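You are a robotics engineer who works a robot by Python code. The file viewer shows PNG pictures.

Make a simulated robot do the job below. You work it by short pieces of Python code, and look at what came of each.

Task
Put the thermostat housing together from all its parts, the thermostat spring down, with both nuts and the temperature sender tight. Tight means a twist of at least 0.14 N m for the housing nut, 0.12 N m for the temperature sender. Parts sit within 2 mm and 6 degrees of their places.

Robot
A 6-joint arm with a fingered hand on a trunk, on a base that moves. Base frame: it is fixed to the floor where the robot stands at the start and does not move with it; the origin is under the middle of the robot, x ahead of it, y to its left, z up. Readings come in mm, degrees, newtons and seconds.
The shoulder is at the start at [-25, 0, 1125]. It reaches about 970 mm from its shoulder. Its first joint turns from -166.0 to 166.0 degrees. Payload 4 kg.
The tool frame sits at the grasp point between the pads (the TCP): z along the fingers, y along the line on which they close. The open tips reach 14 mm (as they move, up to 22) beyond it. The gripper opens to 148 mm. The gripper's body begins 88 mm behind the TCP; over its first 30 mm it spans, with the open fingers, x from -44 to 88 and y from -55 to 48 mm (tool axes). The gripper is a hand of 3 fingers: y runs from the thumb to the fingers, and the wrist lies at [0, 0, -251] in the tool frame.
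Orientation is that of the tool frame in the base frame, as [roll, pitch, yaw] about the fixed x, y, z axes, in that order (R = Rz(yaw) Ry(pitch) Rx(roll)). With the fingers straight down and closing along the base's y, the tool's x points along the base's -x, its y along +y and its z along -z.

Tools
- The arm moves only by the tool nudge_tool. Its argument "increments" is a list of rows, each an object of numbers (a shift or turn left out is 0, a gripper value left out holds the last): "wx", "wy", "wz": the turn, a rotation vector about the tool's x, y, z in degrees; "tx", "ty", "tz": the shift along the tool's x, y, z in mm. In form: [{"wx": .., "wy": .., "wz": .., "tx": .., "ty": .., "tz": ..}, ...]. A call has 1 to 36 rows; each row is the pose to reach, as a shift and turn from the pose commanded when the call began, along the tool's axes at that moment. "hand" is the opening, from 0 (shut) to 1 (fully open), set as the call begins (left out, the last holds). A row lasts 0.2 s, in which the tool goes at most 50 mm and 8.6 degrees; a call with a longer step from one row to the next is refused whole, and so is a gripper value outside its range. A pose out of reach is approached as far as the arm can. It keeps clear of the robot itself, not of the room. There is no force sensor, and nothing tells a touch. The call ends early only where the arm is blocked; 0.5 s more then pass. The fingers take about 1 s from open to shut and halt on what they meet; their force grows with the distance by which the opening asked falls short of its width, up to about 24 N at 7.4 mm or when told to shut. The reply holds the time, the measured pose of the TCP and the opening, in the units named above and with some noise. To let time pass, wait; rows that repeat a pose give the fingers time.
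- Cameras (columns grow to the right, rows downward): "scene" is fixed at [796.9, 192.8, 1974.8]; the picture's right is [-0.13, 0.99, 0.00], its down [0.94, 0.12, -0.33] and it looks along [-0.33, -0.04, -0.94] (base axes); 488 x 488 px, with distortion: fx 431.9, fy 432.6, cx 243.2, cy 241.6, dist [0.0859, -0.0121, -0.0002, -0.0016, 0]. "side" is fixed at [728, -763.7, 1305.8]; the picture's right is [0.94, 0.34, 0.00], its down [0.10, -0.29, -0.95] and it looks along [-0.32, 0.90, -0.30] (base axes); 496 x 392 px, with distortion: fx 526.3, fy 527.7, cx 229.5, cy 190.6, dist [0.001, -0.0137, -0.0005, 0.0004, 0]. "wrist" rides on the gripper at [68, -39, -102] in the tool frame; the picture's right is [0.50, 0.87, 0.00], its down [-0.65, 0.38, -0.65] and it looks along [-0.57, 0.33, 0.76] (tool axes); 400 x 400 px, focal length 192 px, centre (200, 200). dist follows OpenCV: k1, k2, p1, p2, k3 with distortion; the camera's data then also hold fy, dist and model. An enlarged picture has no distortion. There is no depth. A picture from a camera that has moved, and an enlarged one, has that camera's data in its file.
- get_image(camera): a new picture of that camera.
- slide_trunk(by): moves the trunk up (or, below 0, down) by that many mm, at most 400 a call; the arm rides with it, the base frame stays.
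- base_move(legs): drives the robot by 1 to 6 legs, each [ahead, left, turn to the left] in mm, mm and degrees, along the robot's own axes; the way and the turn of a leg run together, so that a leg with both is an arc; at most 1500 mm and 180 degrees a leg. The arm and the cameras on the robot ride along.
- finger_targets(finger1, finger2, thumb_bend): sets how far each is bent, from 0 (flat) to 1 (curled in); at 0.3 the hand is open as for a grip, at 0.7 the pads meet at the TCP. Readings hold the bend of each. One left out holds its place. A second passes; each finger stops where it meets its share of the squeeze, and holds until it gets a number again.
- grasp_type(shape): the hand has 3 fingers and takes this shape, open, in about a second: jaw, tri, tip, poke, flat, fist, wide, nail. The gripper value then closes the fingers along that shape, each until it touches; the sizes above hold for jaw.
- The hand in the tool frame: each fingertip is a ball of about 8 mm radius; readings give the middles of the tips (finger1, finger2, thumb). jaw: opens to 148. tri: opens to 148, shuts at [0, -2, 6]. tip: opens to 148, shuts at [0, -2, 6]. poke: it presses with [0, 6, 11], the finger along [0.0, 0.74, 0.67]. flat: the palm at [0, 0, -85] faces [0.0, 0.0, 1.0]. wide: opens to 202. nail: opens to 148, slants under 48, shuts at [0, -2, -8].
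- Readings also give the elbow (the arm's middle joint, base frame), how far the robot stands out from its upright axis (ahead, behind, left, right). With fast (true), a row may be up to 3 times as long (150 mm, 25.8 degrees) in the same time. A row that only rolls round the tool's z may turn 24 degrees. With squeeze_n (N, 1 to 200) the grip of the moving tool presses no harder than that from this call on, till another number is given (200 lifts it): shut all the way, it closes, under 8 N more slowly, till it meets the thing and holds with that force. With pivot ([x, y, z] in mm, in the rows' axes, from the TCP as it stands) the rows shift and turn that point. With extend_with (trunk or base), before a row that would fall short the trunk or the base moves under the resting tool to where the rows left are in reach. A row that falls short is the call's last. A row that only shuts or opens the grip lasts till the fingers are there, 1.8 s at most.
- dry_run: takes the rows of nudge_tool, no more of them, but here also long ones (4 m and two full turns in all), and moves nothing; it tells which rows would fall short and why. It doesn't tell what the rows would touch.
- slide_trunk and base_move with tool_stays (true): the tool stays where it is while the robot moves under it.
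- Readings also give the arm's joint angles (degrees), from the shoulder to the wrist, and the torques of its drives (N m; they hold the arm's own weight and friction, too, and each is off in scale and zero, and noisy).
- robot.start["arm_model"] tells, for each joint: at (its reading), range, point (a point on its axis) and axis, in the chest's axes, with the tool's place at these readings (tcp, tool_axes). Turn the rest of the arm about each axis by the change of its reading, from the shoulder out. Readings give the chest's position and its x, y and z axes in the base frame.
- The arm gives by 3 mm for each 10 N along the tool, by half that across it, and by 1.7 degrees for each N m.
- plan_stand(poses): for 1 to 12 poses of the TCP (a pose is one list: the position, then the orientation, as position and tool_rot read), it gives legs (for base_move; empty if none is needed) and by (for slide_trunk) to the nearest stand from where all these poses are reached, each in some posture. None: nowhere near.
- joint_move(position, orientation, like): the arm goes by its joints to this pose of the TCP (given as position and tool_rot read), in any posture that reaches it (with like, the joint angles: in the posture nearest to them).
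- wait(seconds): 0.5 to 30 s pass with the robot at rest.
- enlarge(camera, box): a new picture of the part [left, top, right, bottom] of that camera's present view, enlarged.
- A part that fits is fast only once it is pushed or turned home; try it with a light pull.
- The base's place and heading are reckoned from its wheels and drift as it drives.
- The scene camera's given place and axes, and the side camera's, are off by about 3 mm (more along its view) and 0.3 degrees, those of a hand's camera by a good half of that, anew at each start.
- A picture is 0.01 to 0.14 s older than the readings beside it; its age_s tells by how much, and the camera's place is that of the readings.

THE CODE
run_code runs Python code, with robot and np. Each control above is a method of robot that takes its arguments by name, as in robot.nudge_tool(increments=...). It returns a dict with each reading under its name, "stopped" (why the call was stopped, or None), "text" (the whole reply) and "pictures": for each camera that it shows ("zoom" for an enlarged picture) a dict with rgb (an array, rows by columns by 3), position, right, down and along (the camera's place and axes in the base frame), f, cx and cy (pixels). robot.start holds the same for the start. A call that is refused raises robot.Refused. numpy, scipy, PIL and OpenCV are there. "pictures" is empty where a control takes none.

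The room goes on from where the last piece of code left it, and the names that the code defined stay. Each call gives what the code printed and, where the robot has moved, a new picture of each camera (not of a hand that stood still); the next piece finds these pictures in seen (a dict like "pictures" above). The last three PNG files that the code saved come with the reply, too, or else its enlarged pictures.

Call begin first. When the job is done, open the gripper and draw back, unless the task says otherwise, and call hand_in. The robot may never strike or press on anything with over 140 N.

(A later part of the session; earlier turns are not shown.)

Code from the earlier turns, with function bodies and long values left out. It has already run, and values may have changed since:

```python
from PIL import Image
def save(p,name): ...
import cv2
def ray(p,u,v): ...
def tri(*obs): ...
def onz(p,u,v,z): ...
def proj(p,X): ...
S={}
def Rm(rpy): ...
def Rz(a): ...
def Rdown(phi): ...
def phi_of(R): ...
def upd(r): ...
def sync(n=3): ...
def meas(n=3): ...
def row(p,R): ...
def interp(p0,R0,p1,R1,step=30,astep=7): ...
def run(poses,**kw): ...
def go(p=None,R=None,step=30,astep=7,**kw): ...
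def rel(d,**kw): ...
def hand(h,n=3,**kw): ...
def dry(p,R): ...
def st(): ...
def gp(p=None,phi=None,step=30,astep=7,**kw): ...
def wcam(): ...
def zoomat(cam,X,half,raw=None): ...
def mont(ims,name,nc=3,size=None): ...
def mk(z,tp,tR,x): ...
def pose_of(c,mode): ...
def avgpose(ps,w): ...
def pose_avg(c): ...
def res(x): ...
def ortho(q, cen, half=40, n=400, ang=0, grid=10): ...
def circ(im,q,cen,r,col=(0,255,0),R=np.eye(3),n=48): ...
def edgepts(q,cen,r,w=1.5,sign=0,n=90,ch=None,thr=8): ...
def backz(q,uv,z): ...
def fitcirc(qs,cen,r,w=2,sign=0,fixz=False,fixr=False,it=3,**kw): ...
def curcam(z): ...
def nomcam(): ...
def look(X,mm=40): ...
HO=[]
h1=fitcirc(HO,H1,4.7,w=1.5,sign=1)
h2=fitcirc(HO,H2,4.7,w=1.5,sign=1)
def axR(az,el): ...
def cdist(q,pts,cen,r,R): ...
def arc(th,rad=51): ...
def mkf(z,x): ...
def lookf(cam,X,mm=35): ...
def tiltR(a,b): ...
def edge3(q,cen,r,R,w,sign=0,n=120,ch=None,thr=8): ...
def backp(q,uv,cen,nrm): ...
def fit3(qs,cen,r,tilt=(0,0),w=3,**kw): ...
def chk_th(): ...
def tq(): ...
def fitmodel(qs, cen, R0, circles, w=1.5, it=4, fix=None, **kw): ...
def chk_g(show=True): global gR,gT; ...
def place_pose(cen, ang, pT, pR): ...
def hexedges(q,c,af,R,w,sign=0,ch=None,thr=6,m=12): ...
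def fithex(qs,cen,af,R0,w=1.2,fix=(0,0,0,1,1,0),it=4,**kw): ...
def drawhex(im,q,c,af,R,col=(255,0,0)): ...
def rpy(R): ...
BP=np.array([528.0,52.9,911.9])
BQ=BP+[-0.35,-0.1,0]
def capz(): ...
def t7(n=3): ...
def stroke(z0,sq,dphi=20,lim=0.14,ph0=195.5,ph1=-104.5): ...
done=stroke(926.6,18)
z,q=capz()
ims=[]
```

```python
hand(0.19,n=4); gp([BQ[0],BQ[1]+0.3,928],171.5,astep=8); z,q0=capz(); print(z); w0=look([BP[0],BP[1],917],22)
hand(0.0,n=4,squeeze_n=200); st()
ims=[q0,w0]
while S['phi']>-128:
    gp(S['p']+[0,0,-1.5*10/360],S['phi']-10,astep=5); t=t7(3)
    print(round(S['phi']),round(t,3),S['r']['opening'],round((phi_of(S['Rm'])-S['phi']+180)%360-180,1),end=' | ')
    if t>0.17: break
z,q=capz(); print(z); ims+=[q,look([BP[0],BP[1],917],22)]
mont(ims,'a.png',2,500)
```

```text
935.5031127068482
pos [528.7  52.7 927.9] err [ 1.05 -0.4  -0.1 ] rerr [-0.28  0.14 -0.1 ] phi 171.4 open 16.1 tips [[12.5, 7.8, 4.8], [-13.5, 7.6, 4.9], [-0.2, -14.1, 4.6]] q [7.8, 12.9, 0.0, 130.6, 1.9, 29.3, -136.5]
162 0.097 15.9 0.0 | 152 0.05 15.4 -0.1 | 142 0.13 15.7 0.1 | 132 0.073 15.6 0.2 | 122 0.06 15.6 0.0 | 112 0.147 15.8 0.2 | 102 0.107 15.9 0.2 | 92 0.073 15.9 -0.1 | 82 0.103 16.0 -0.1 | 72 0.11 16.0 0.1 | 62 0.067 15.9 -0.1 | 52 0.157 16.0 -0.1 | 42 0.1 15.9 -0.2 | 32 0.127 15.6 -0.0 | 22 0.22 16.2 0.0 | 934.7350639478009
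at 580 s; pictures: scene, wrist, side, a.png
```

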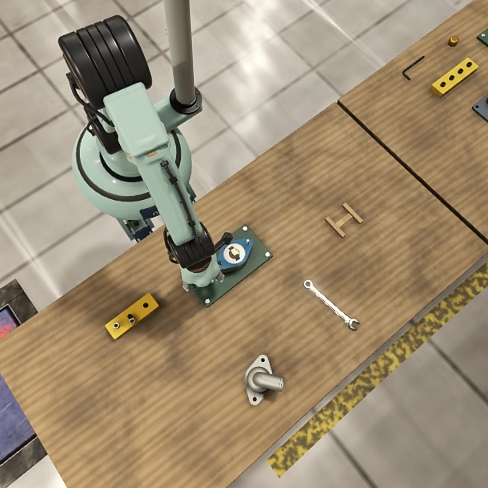

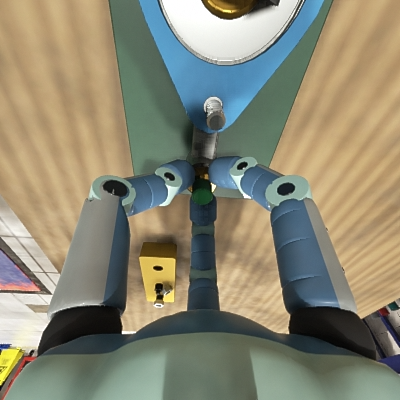

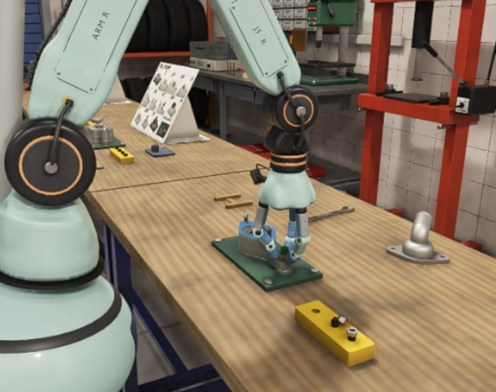

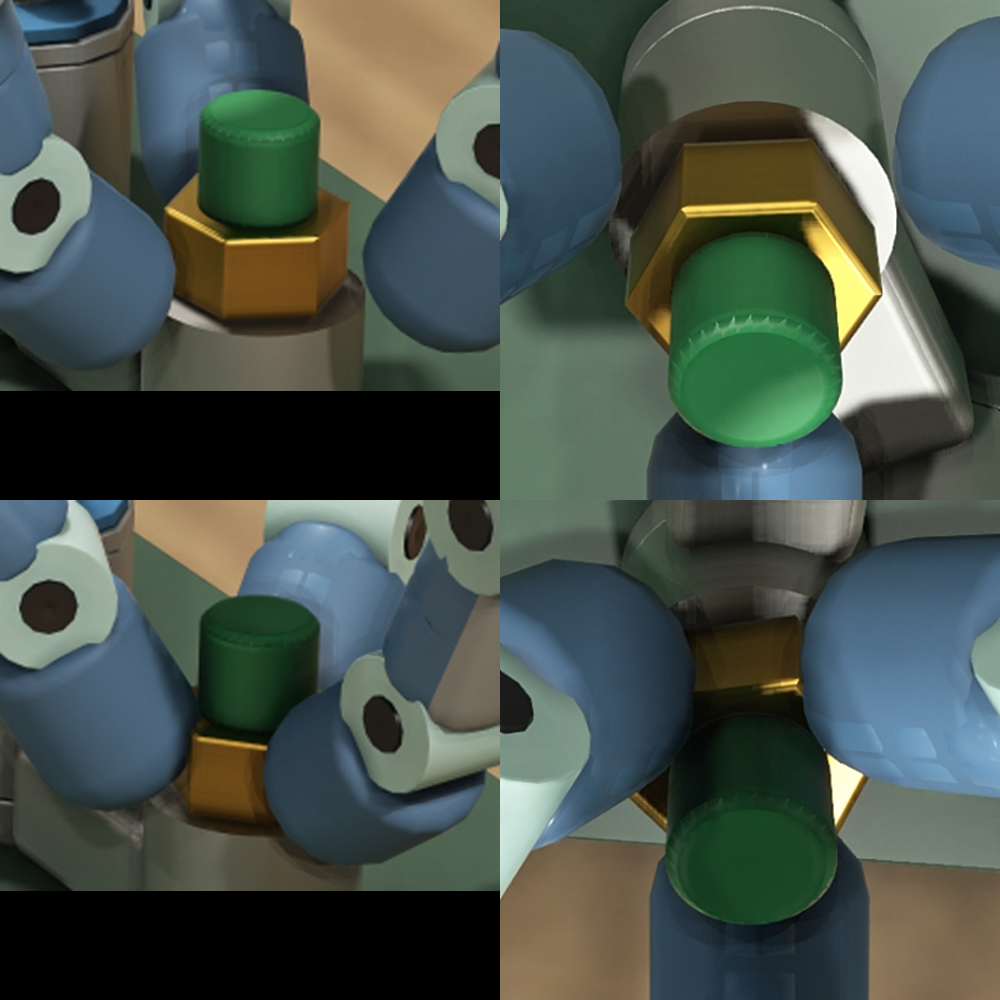

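```python
ims=[]
for k_ in range(8):
    gp(phi=S['phi']-3,astep=1.5); t=t7(4); print(round(S['phi'],1),round(t,3),S['r']['opening'],round((phi_of(S['Rm'])-S['phi']+180)%360-180,1),tq())
    w=look([BP[0],BP[1],917],22); ims.append(ortho(w,[BP[0],BP[1],921.2],16,330,0,0))
    if t>0.34: break
mont(ims,'a.png',4)
```

```text
18.5 0.263 15.5 0.6 [  0.12 -15.13  -0.05  -5.44   0.    -0.01   0.28]
15.5 0.275 15.5 0.4 [  0.23 -14.71  -0.08  -5.15   0.18   0.16   0.28]
12.5 0.265 15.5 0.5 [  1.31 -14.4   -0.07  -4.73  -0.08   0.28   0.28]
9.5 0.275 15.9 0.3 [  1.57 -14.55  -0.02  -4.64  -0.19   0.29   0.3 ]
6.5 0.31 15.9 0.4 [  0.61 -14.93  -0.25  -5.31   0.13   0.     0.31]
3.5 0.398 16.0 0.7 [  1.38 -15.07  -0.11  -4.85  -0.09   0.28   0.45]
at 593 s; pictures: scene, wrist, side, a.png
```

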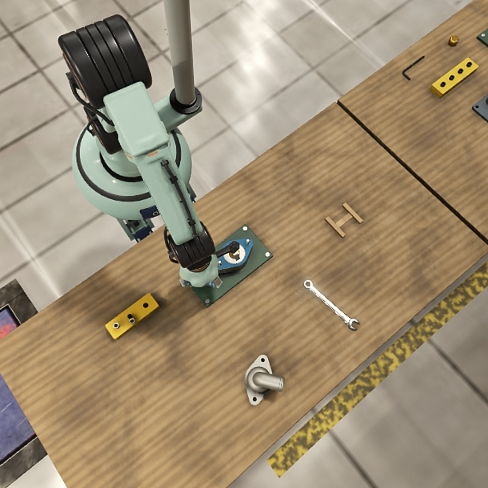

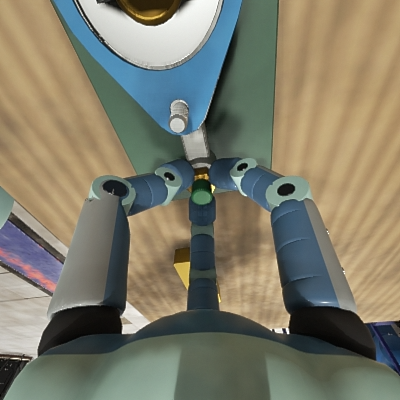

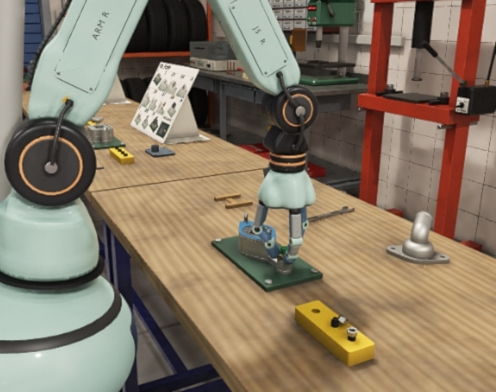

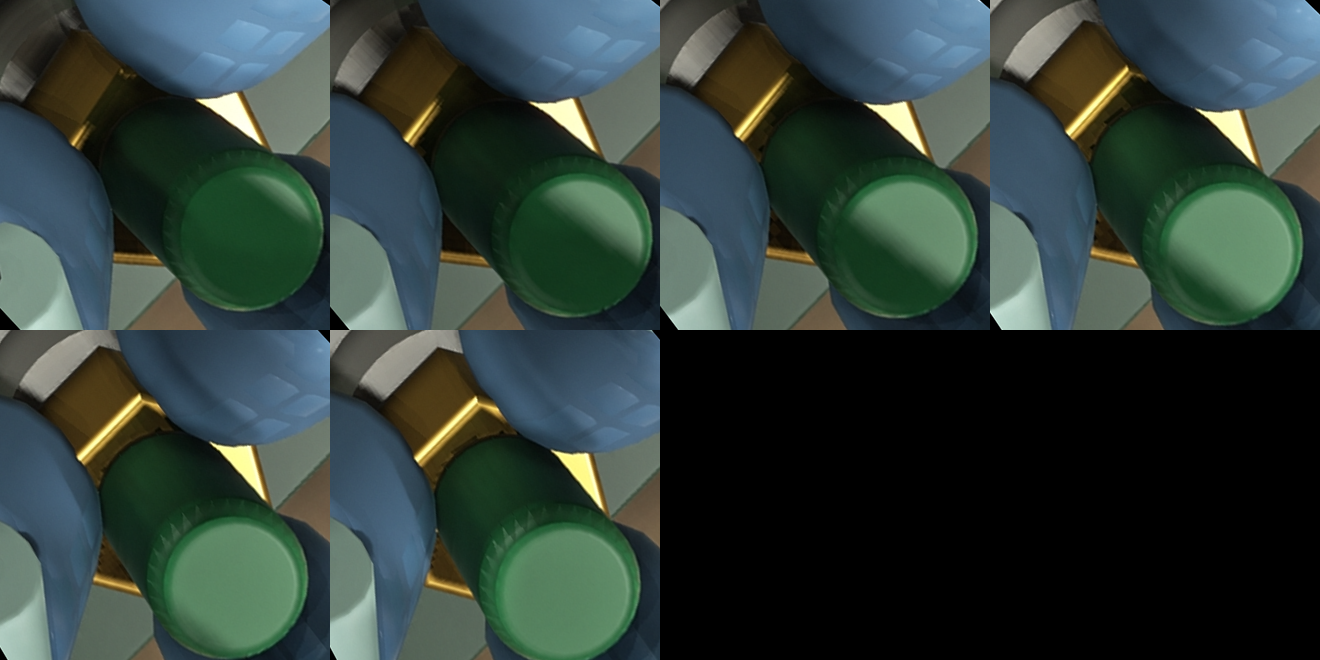

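```python
hand(0.19,n=4); gp([BQ[0],BQ[1]+0.3,930.2],phi=135+3,astep=8); gp(phi=135,astep=1.5); z0=t7(8); print('free',z0)
w=look([BP[0],BP[1],917],22); ims=[ortho(w,[BP[0],BP[1],921.2],16,330,0,0)]
hand(0.0,n=4,squeeze_n=200); st()
for k_ in range(7):
    gp(phi=S['phi']-2.5,astep=1.25); t=t7(5); print(round(S['phi'],1),round(t-z0,3),S['r']['opening'],tq())
    if t-z0>0.2: break
sd=lookf('side',[BP[0],BP[1],922],24)
hand(0.19,n=4); gp(phi=135); w=look([BP[0],BP[1],917],22); ims.append(ortho(w,[BP[0],BP[1],921.2],16,330,0,0))
print(capz()[0])
mont(ims+[sd],'a.png',3,450)
```

```text
free 0.01125
pos [527.   53.2 933.3] err [-0.65  0.1   3.1 ] rerr [0.21 0.35 0.1 ] phi 135.1 open 15.1 tips [[8.5, 4.7, 3.7], [-10.3, 6.1, 4.2], [-0.3, -12.2, 3.7]] q [8.0, 12.0, 0.0, 130.5, 3.0, 30.2, -101.2]
132.5 0.199 15.1 [  0.46 -10.57   0.01  -4.1   -0.04  -0.56   0.21]
130.0 0.221 15.1 [  0.92 -10.24  -0.06  -2.77  -0.16   0.02   0.23]
934.8794104944744
at 612 s; pictures: scene, wrist, side, a.png
```

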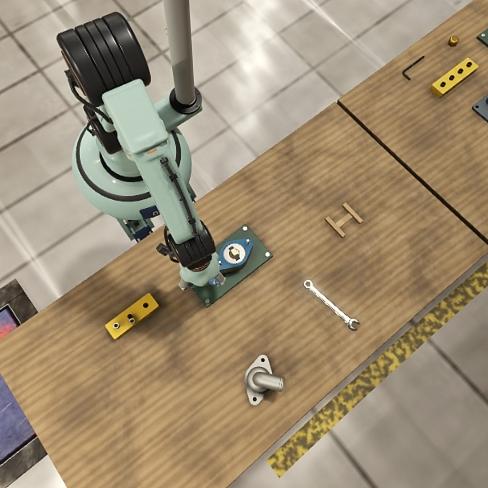

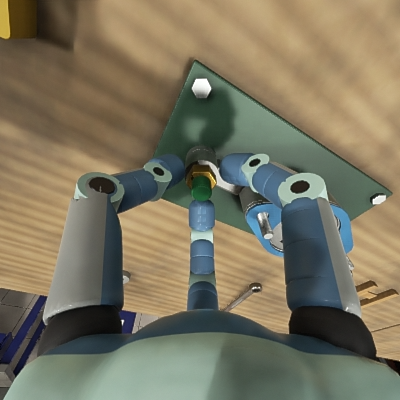

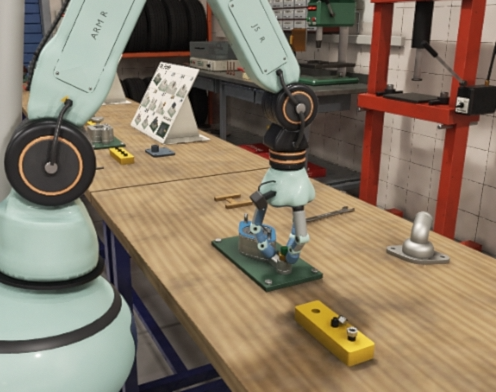

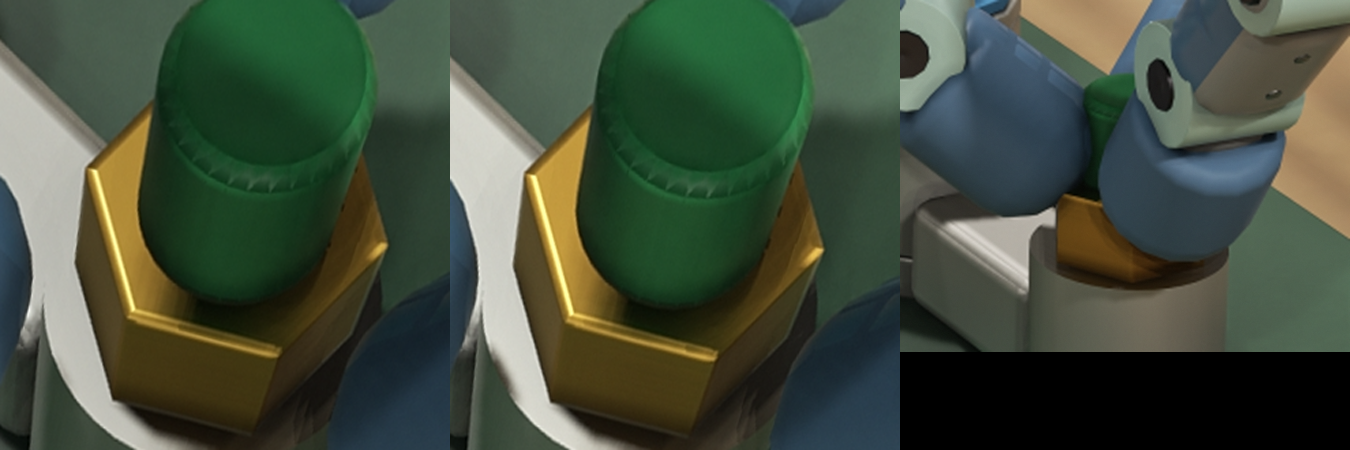

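```python
rel([0,0,25],step=5); gp([600,120,1030],83.6); hand(1.0,n=5)
Hc=(h1[0][:3]+h2[0][:3])/2; angH=np.degrees(np.arctan2(*(h1[0]-h2[0])[1::-1])); print(Hc,angH)
q=lookf('side',Hc+[0,0,28],62); sc2=2
im=cv2.resize(q['rgb'],None,fx=2,fy=2,interpolation=cv2.INTER_CUBIC); q2=dict(q); q2['f']*=2; q2['cx']=q['cx']*2+.5; q2['cy']=q['cy']*2+.5
circ(im,q2,Hc,30,(255,0,0)); circ(im,q2,Hc+[0,0,10],30,(0,255,0)); circ(im,q2,Hc+[0,0,20],17,(0,0,255)); circ(im,q2,Hc+[0,0,35],17,(255,0,255))
Image.fromarray(im).save('a.png')
X,e=tri((HO[1],500*.8-1,290*.8),(HO[3],10*.8,285*.8),(HO[2],237*.8,38*.8)); print(X,e,X-Hc)
```

```text
[749.3  217.47 885.61] 173.59359901746978
[755.38 272.16 935.84] [1.42, 0.18, 1.26] [ 6.08 54.69 50.23]
at 618 s; pictures: scene, wrist, side, a.png
```

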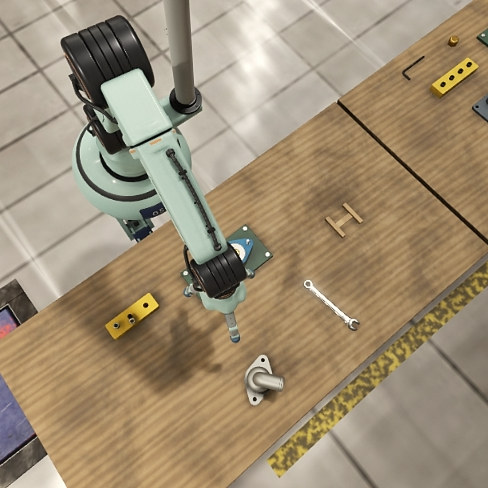

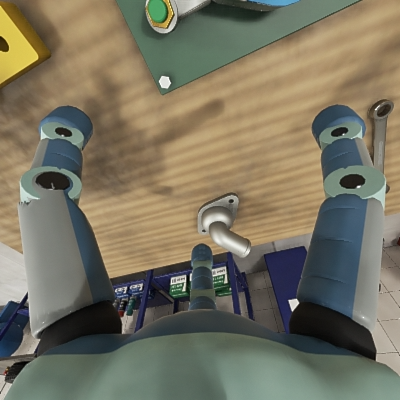

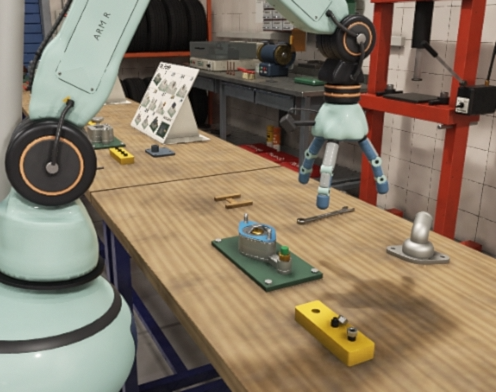

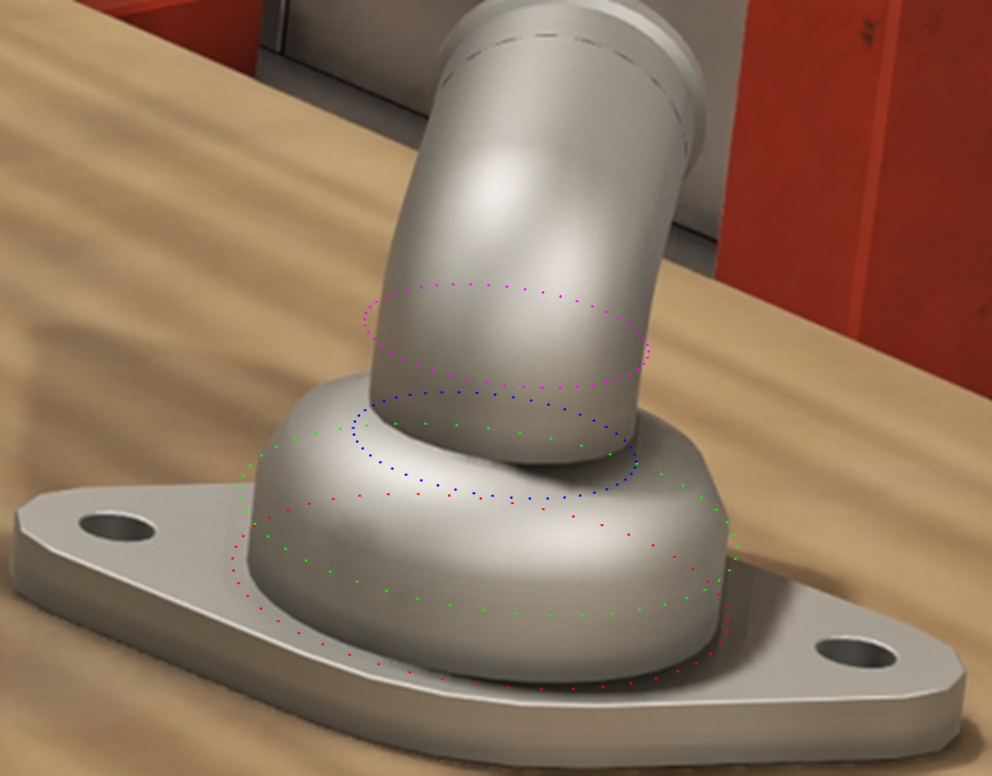

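```python
ph=angH-90
gp([Hc[0]-0.6,Hc[1],1000],ph); hand(0.5,n=5)
gp([Hc[0]-0.6,Hc[1],907],step=10); t0=tq(); st()
for z in [905,903,902,901.2]:
    gp([Hc[0]-0.6,Hc[1],z]); print(z,S['pm'],tq()-t0)
    if tq()[1]-t0[1]>1.0: rel([0,0,0.7]); break
a=lookf('side',Hc+[0,0,20],62); b=look(Hc,62)
hand(0.0,n=5,squeeze_n=22); st(); print(tq()-t0)
c=lookf('side',Hc+[0,0,20],62); d=look(Hc,62)
mont([a,b,c,d],'a.png',2,560)
```

```text
pos [749.6 217.3 907.4] err [ 0.9  -0.17  0.4 ] rerr [-0.08  0.21  0.01] phi 83.6 open 73.3 tips [[38.9, 22.3, 6.5], [-38.2, 22.5, 6.4], [0.2, -45.8, 6.3]] q [7.8, 47.4, 0.0, 66.8, 1.2, 58.3, -47.7]
905 [749.9 217.7 906.8] [-0.04  0.57 -0.03 -0.22 -0.01  0.03  0.04]
903 [749.5 217.  904.1] [ 0.02  0.53 -0.04  0.15  0.   -0.01 -0.01]
902 [749.7 218.  904. ] [ 0.1   0.36 -0.06 -0.21  0.    0.03  0.01]
901.2 [749.4 217.4 902.4] [ 0.06  0.3  -0.11  0.27 -0.02  0.05  0.01]
pos [749.4 217.8 902.7] err [0.7  0.33 1.5 ] rerr [0.01 0.1  0.11] phi 83.7 open 58.3 tips [[31.2, 24.5, 5.1], [-31.1, 22.6, 5.1], [-0.9, -34.0, 6.2]] q [7.8, 47.8, 0.0, 67.0, 1.3, 57.6, -47.8]
[ 0.83  1.09  0.01  0.8  -0.14  0.21 -0.04]
at 628 s; pictures: scene, wrist, side, a.png
```

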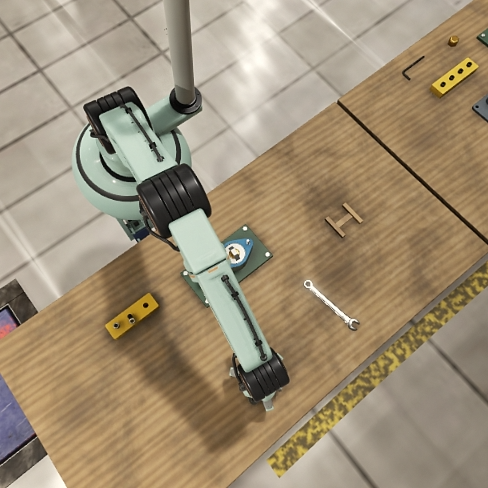

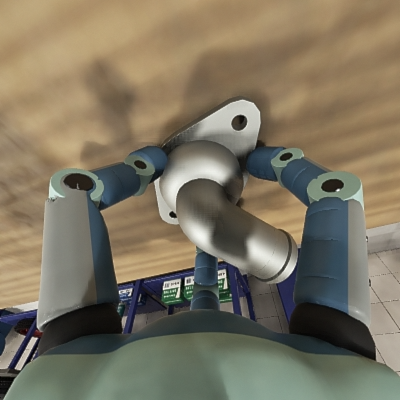

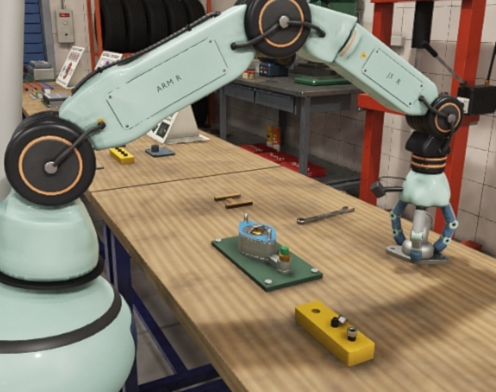

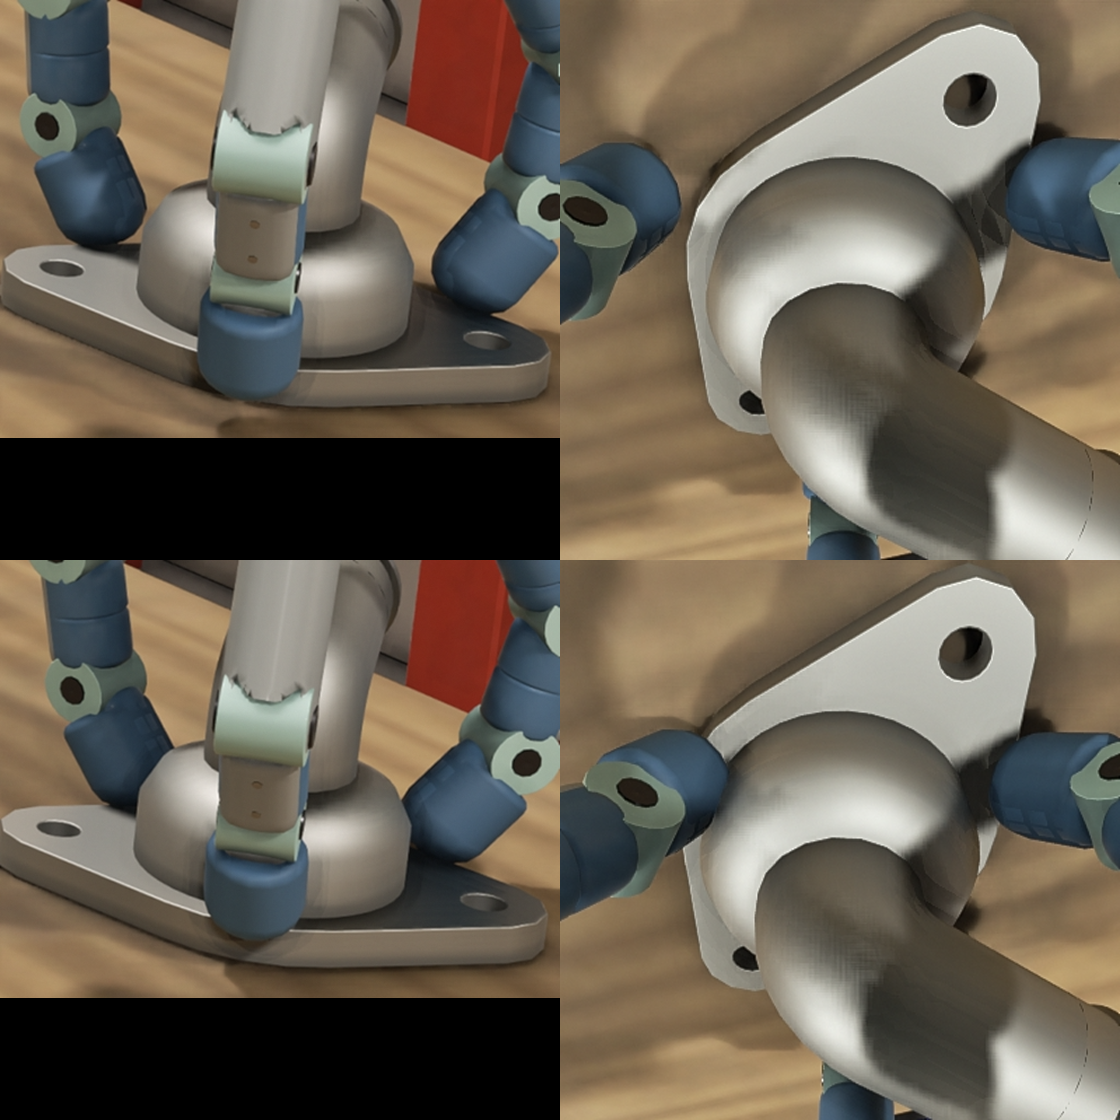

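```python
HM=[((45,0,0),4.7,1),((-45,0,0),4.7,1)]
hT=S['R'].T@(Hc-S['p']); hR=S['R'].T@Rz(angH)
rel([0,0,7],step=2); st(); print(tq()-t0)
a=lookf('side',Hc+[0,0,20],62); b=look(Hc+[0,0,6],62)
rel([-25,-8,2],step=8); st()
c=lookf('side',Hc+[-25,-8,22],62); d=look(Hc+[-25,-8,8],62)
mont([a,b,c,d],'a.png',2,560)
```

```text
pos [750.  218.3 909.9] err [1.3  0.83 1.7 ] rerr [-0.    0.    0.11] phi 83.7 open 57.4 tips [[30.0, 24.6, 5.6], [-28.3, 23.7, 5.1], [-0.5, -35.2, 5.8]] q [7.8, 47.3, 0.0, 66.9, 1.1, 58.4, -47.7]
[-0.48 -1.55 -0.14 -0.68  0.02  0.03  0.05]
pos [724.7 209.9 910.7] err [1.   0.43 0.5 ] rerr [-0.    0.    0.11] phi 83.7 open 51.8 tips [[25.7, 21.6, 4.3], [-24.9, 20.3, 3.6], [-0.4, -31.9, 6.9]] q [6.9, 43.1, 0.0, 75.0, 1.0, 54.4, -46.8]
at 631 s; pictures: scene, wrist, side, a.png
```

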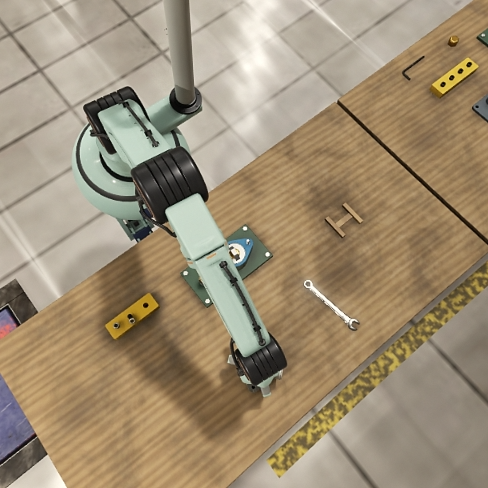

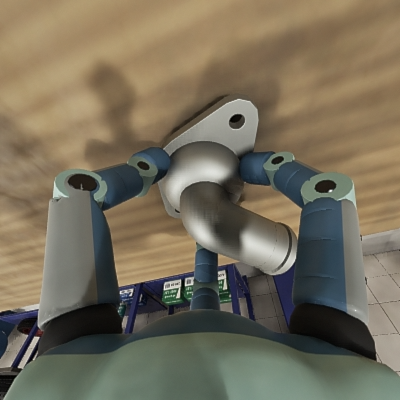

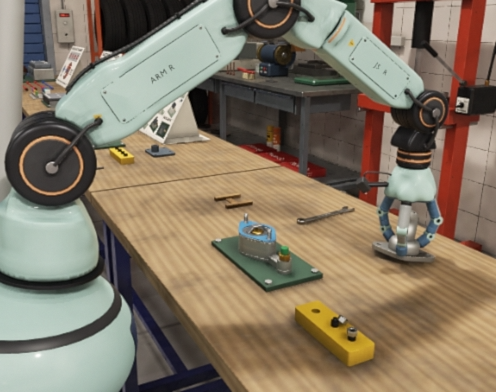

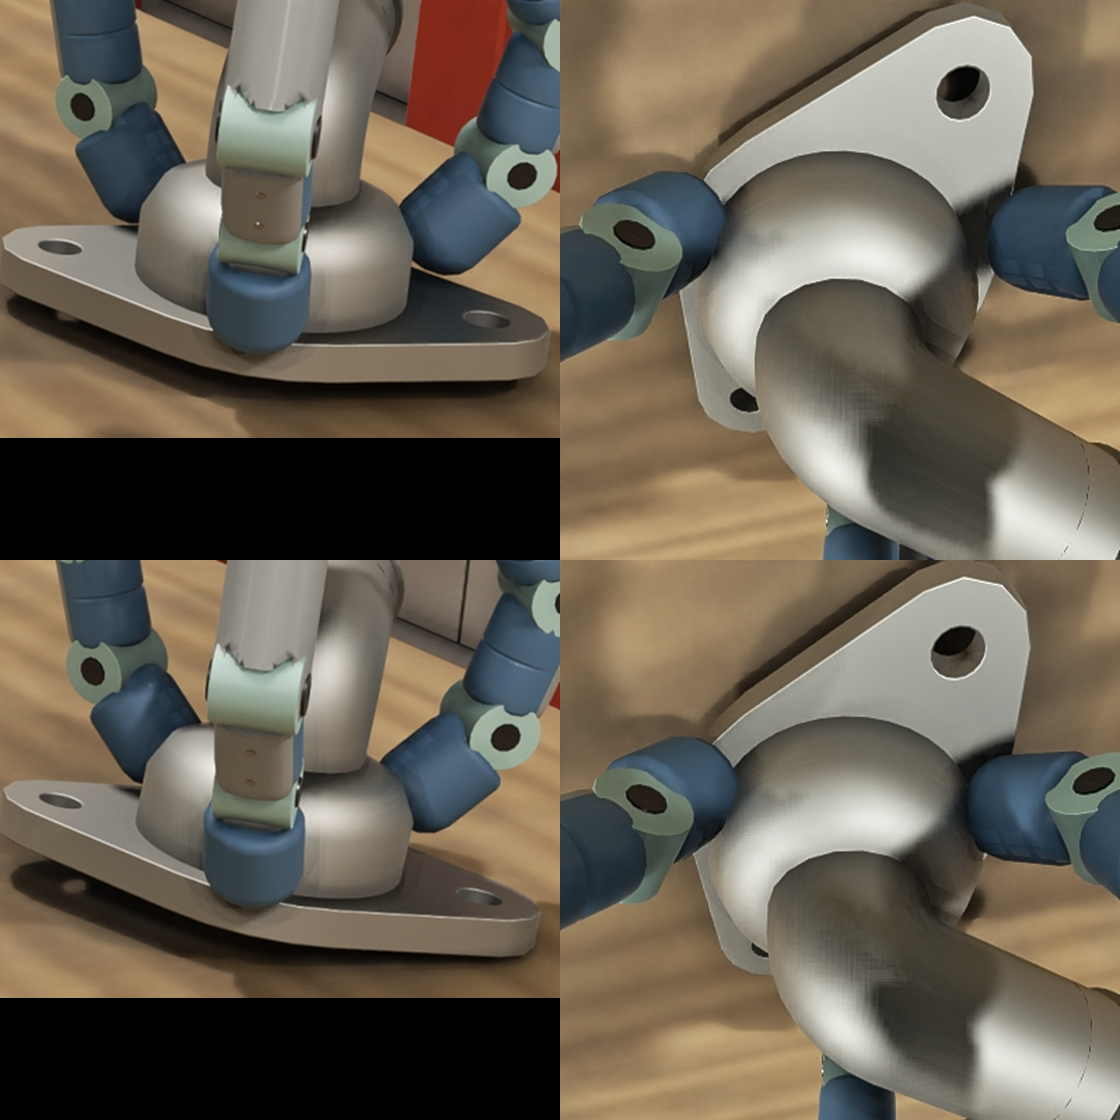

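```python
rel([0,0,-6],step=1.5); st()
hand(0.45,n=5); hand(0.6,n=4); st()
rel([0,0,20],step=5); hand(1.0,n=3); gp([724,209,1010],step=15)
HO2=[]
for ph in [140,50,-40,-120]:
    gp(phi=ph); HO2.append(look([724,209,895],66))
mont(HO2,'a.png',2,500)
```

```text
pos [724.6 209.8 908.7] err [0.9  0.33 4.5 ] rerr [-0.04 -0.4   0.11] phi 83.7 open 51.6 tips [[27.1, 21.6, 4.9], [-24.9, 20.3, 3.6], [-0.4, -31.9, 6.9]] q [6.9, 43.2, 0.0, 75.6, 0.9, 53.3, -46.7]
pos [724.3 209.3 905.3] err [ 0.6  -0.17  1.1 ] rerr [-0.    0.    0.11] phi 83.7 open 87.9 tips [[45.1, 26.0, 5.3], [-44.9, 26.8, 6.4], [0.1, -52.1, 6.3]] q [7.0, 43.6, 0.0, 75.1, 1.1, 53.8, -46.9]
at 650 s; pictures: scene, wrist, side, a.png
```

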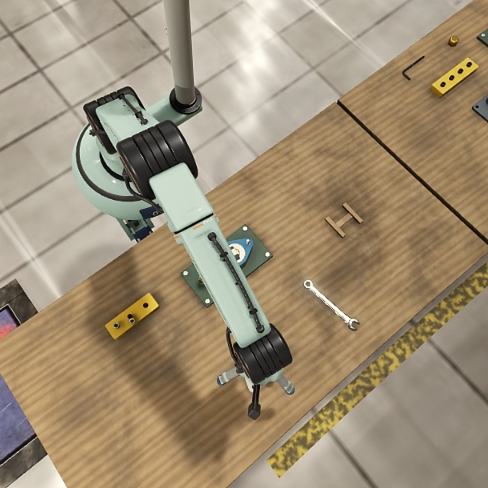

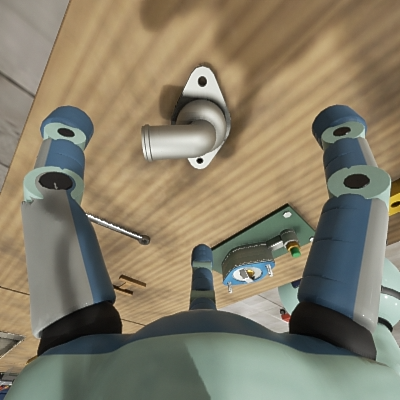

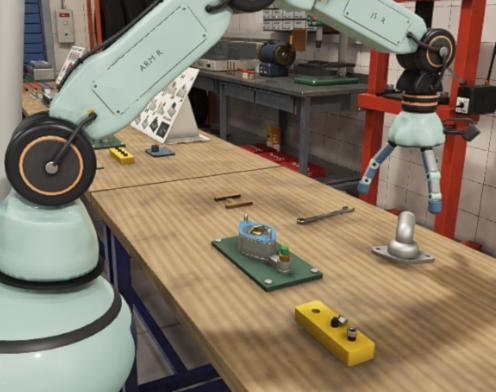

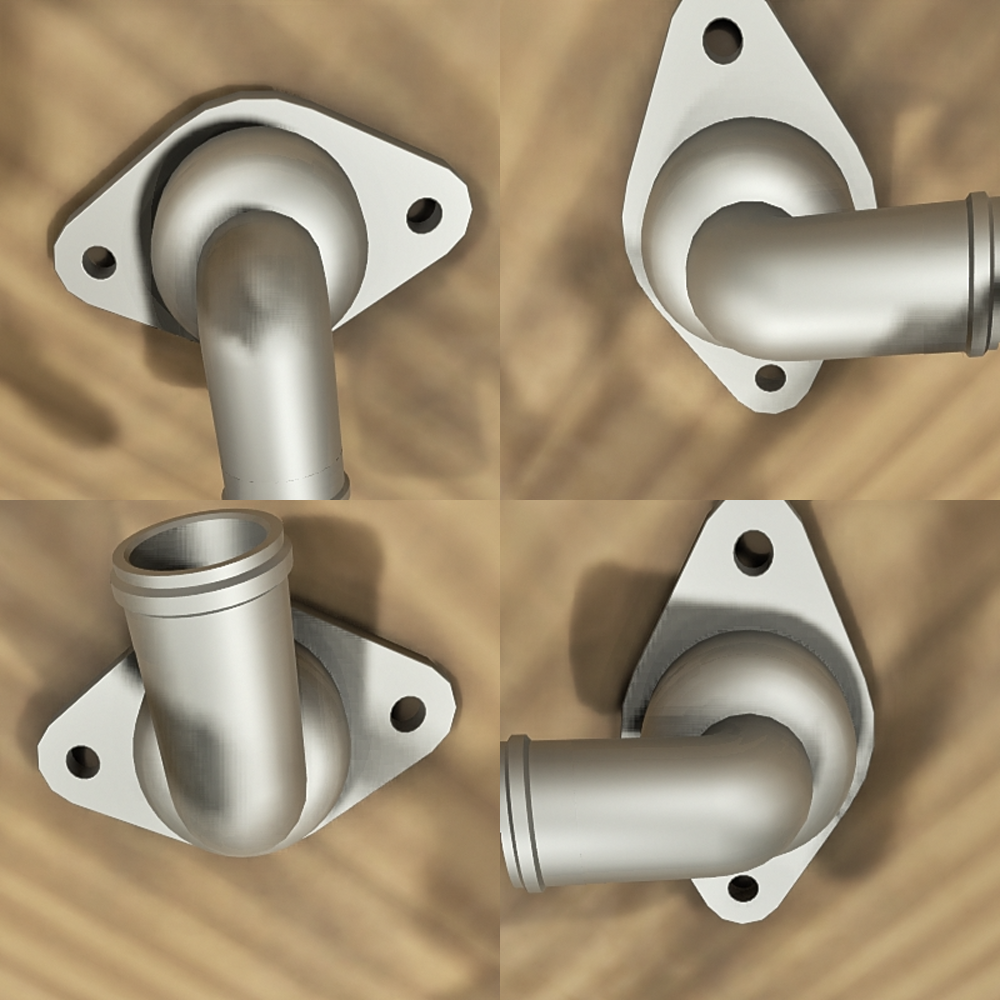

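```python
H1,e=tri((HO2[0],424*.8,215*.8),(HO2[1],222*.8,40*.8),(HO2[2],82*.8,262*.8),(HO2[3],243*.8,388*.8))
H2,e=tri((HO2[0],99*.8,262*.8),(HO2[1],270*.8,378*.8),(HO2[2],407*.8,214*.8),(HO2[3],253*.8,52*.8))
h1b=fitcirc(HO2,H1,4.7,w=1.5,sign=1); h2b=fitcirc(HO2,H2,4.7,w=1.5,sign=1); print(h1b,h2b)
Hc=(h1b[0][:3]+h2b[0][:3])/2; angH=np.degrees(np.arctan2(*(h1b[0]-h2b[0])[1::-1])); print(Hc,angH)
hx=Rz(angH)[:,0]; hy=-Rz(angH)[:,1]   # hy: spout direction
gp(phi=angH-120-20)
gp(Hc+hx*135+hy*20+[0,0,120],angH-120); gp(Hc+hx*135+hy*20+[0,0,45],step=12)
q=look(Hc+hy*20+[0,0,30],60)
n=700; t=(np.arange(n)-(n-1)/2)*140/n
P=Hc+hy*20+np.array([0,0,30])+t[None,:,None]*hy-t[:,None,None]*np.array([0,0,1.])
uv=proj(q,P).astype(np.float32); im=cv2.remap(q['rgb'],uv[...,0],uv[...,1],cv2.INTER_CUBIC)
for g in range(0,700,50):
    for h_ in range(0,700,50): cv2.drawMarker(im,(g,h_),(255,0,0),cv2.MARKER_CROSS,4,1)
cv2.drawMarker(im,(250,500),(0,255,255),cv2.MARKER_CROSS,15,1)
mont([q,im],'a.png',2,700); print(q['position']-Hc)
```

```text
(array([677.28, 210.84, 886.33,   4.71]), 0.12551126832545867, 360) (array([767.22, 207.48, 885.9 ,   4.72]), 0.11796087416607559, 360)
[722.25 209.16 886.11] 177.8567624027787
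[-213.74   27.7   146.46]
at 659 s; pictures: scene, wrist, side, a.png
```

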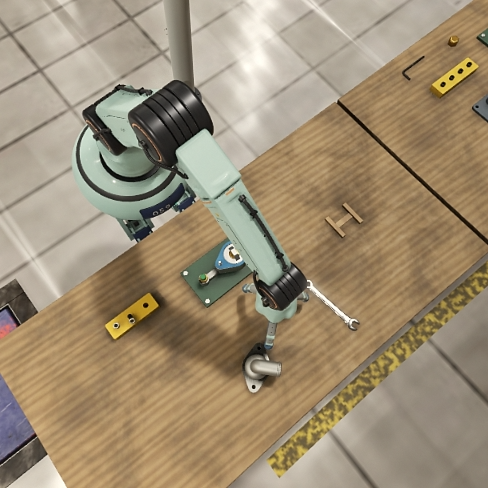

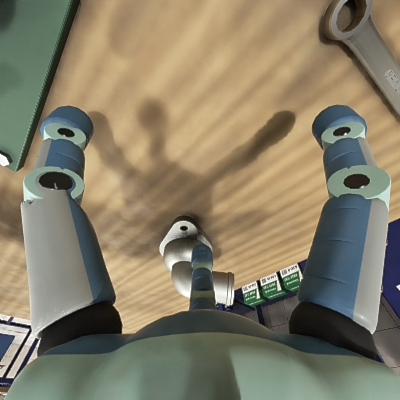

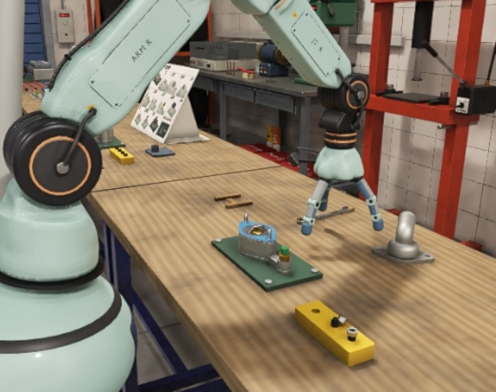

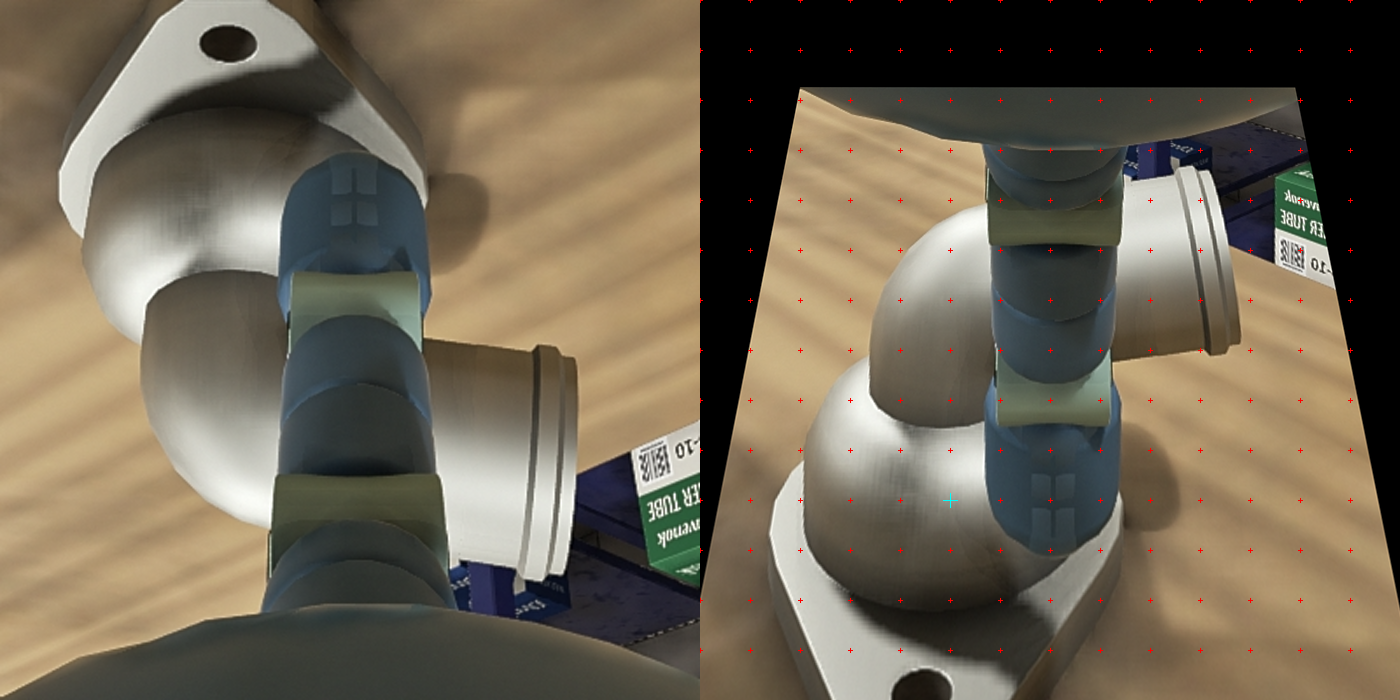

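```python
rel([0,0,90],step=15)
pp=Hc+28*hy+15.25*hx
gp([pp[0],pp[1],1020],angH); hand(0.13,n=9,squeeze_n=16); st()
upd(robot.finger_targets(thumb_bend=0.46)); meas(2); st()
gp(pp+hx*5+[0,0,80],step=12); gp(pp+hx*5+[0,0,43.5],step=5); st(); t0=tq()
a=lookf('side',Hc+[0,0,30],62); b=look(Hc+hy*15+[0,0,15],62)
gp(pp+hx*0.5+[0,0,43.5],step=1.5)
for bb in (0.49,0.52,0.54,0.56,0.6):
    upd(robot.finger_targets(thumb_bend=bb)); print(bb,S['r']['bend'],S['r']['fingertips'],S['pm'],tq()-t0)
c=lookf('side',Hc+[0,0,30],62); d=look(Hc+hy*15+[0,0,15],62)
mont([a,b,c,d],'a.png',2,560)
```

```text
pos [ 707.9  237.8 1020.3] err [-0.16  0.09  0.3 ] rerr [-0.3   0.01  0.04] phi 177.9 open 19.1 tips [[15.4, 9.1, 5.8], [-15.2, 9.0, 6.3], [0.2, -17.8, 6.3]] q [4.1, 36.6, 0.0, 67.8, 0.4, 68.1, -137.6]
pos [ 707.9  237.8 1020.3] err [-0.16  0.09  0.3 ] rerr [-0.3   0.01  0.04] phi 177.9 open 48.3 tips [[15.4, 9.1, 5.8], [-15.2, 9.0, 6.3], [0.0, -53.1, 6.1]] q [4.1, 36.6, 0.0, 67.8, 0.4, 68.1, -137.6]
pos [702.9 237.2 930.2] err [-0.16 -0.7   0.59] rerr [-0.3   0.01  0.04] phi 177.9 open 48.3 tips [[15.4, 9.1, 5.8], [-15.2, 9.0, 6.3], [0.0, -53.1, 6.1]] q [3.6, 41.8, 0.0, 74.0, 0.3, 56.8, -137.3]
0.49 [0.65, 0.65, 0.49] [[15.4, 9.1, 5.8], [-15.2, 9.0, 6.3], [-0.1, -47.0, 5.9]] [708.8 236.5 931.1] [-0.38 -0.43  0.15  0.36  0.   -0.06  0.04]
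0.52 [0.65, 0.65, 0.52] [[15.4, 9.1, 5.8], [-15.2, 9.0, 6.3], [0.0, -41.3, 5.5]] [708.8 236.5 931.1] [-0.34 -0.38  0.08  0.36  0.   -0.07  0.04]
0.54 [0.65, 0.65, 0.54] [[15.4, 9.1, 5.8], [-15.2, 9.0, 6.3], [0.3, -37.5, 6.0]] [708.8 236.5 931.1] [-0.29 -0.48  0.03  0.4  -0.02 -0.07  0.03]
0.56 [0.65, 0.65, 0.56] [[16.6, 10.0, 5.0], [-15.2, 9.0, 6.3], [0.2, -33.3, 5.1]] [708.7 236.6 930.8] [-0.23 -1.39  0.07  0.44 -0.06 -0.09  0.07]
0.6 [0.63, 0.64, 0.6] [[16.3, 12.4, 6.5], [-14.6, 12.3, 6.1], [0.0, -25.0, 6.1]] [707.7 237.7 930.3] [-0.4  -1.2   0.2  -0.41  0.06 -0.1   0.04]
at 680 s; pictures: scene, wrist, side, a.png
```

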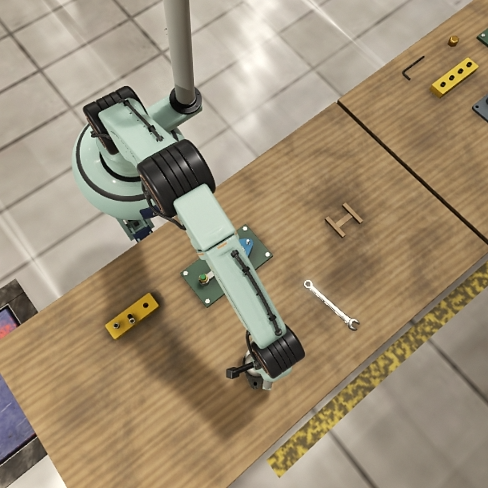

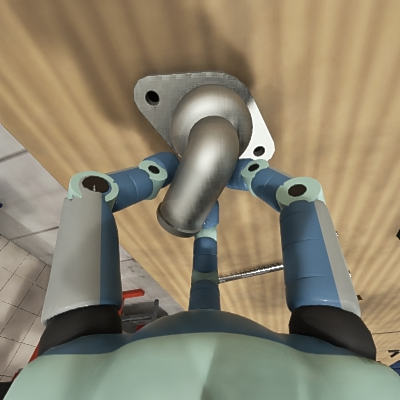

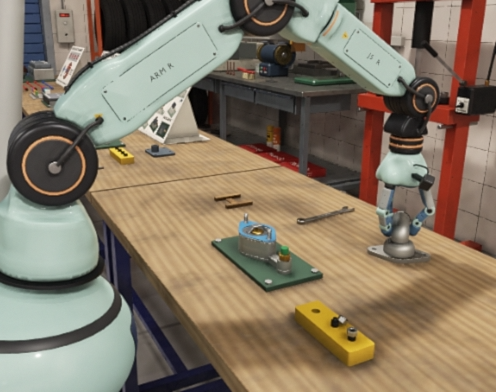

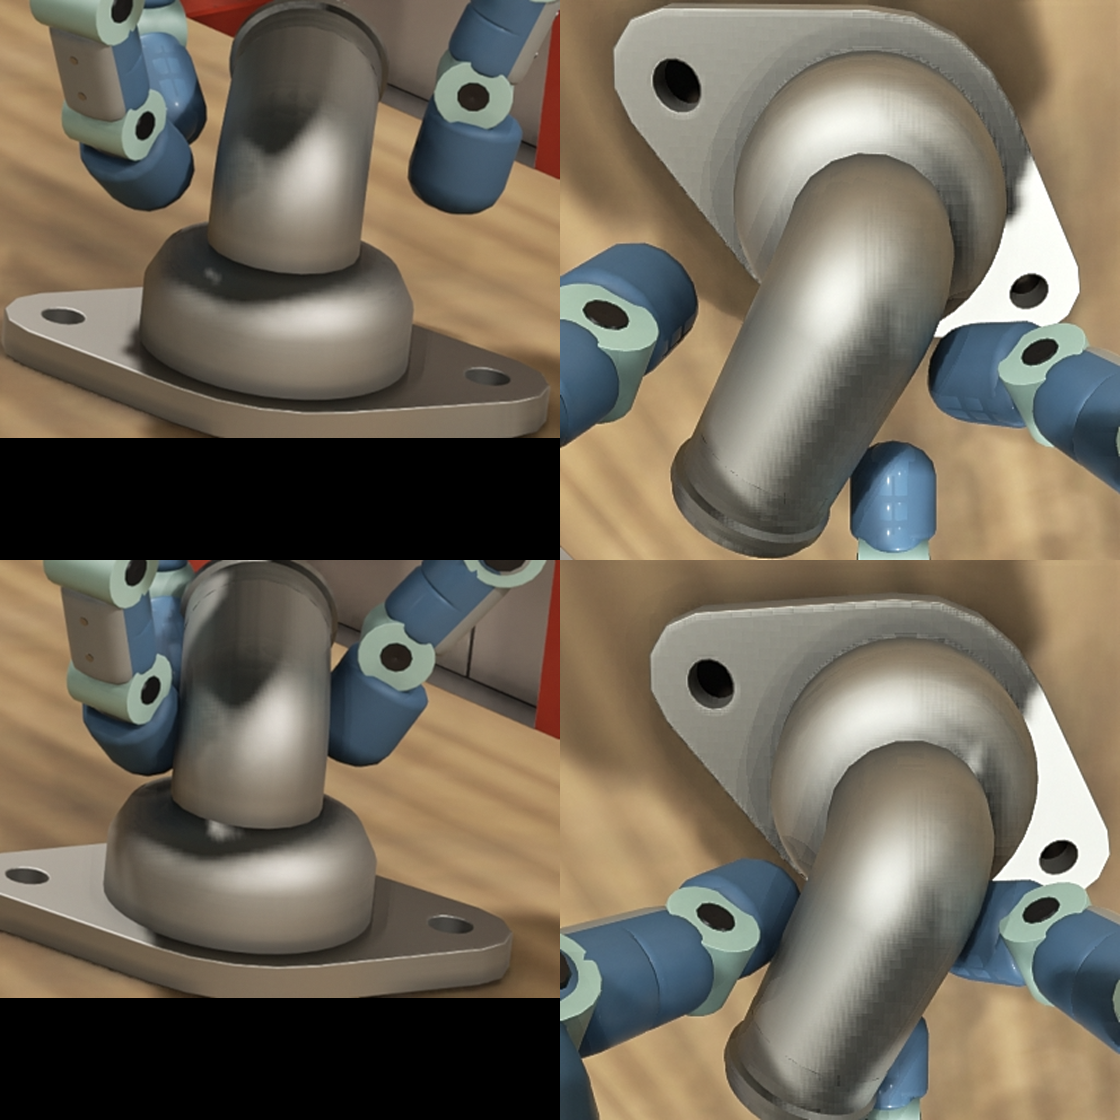

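```python
upd(robot.finger_targets(thumb_bend=0.61)); print(S['r']['bend'],S['r']['fingertips'])
rel([0,0,8],step=2); st()
X=Hc+hx*7+[0,0,9]
a=lookf('side',X+[0,0,15],62); b=look(X,62)
rel([-30,-8,2],step=10); st()
X2=X+[-30,-8,2]
c=lookf('side',X2+[0,0,15],62); d=look(X2,62)
mont([a,b,c,d],'a.png',2,560)
```

```text
[0.63, 0.64, 0.62] [[16.3, 12.4, 6.5], [-15.6, 11.6, 6.3], [0.4, -25.7, 7.3]]
pos [708.3 238.1 937.6] err [ 0.74  0.37 -0.01] rerr [-0.2   0.01  0.04] phi 177.9 open 26.4 tips [[16.7, 14.4, 7.0], [-15.4, 11.1, 5.9], [0.3, -23.7, 5.5]] q [4.0, 41.9, 0.0, 72.4, 0.4, 58.2, -137.6]
pos [678.5 228.8 940.2] err [ 0.94 -0.93  0.59] rerr [-0.2  -0.09  0.04] phi 177.9 open 25.8 tips [[16.7, 14.4, 7.0], [-15.4, 11.1, 5.9], [-0.6, -23.2, 5.2]] q [2.7, 37.4, 0.0, 80.9, 0.2, 54.2, -136.2]
at 684 s; pictures: scene, wrist, side, a.png
```

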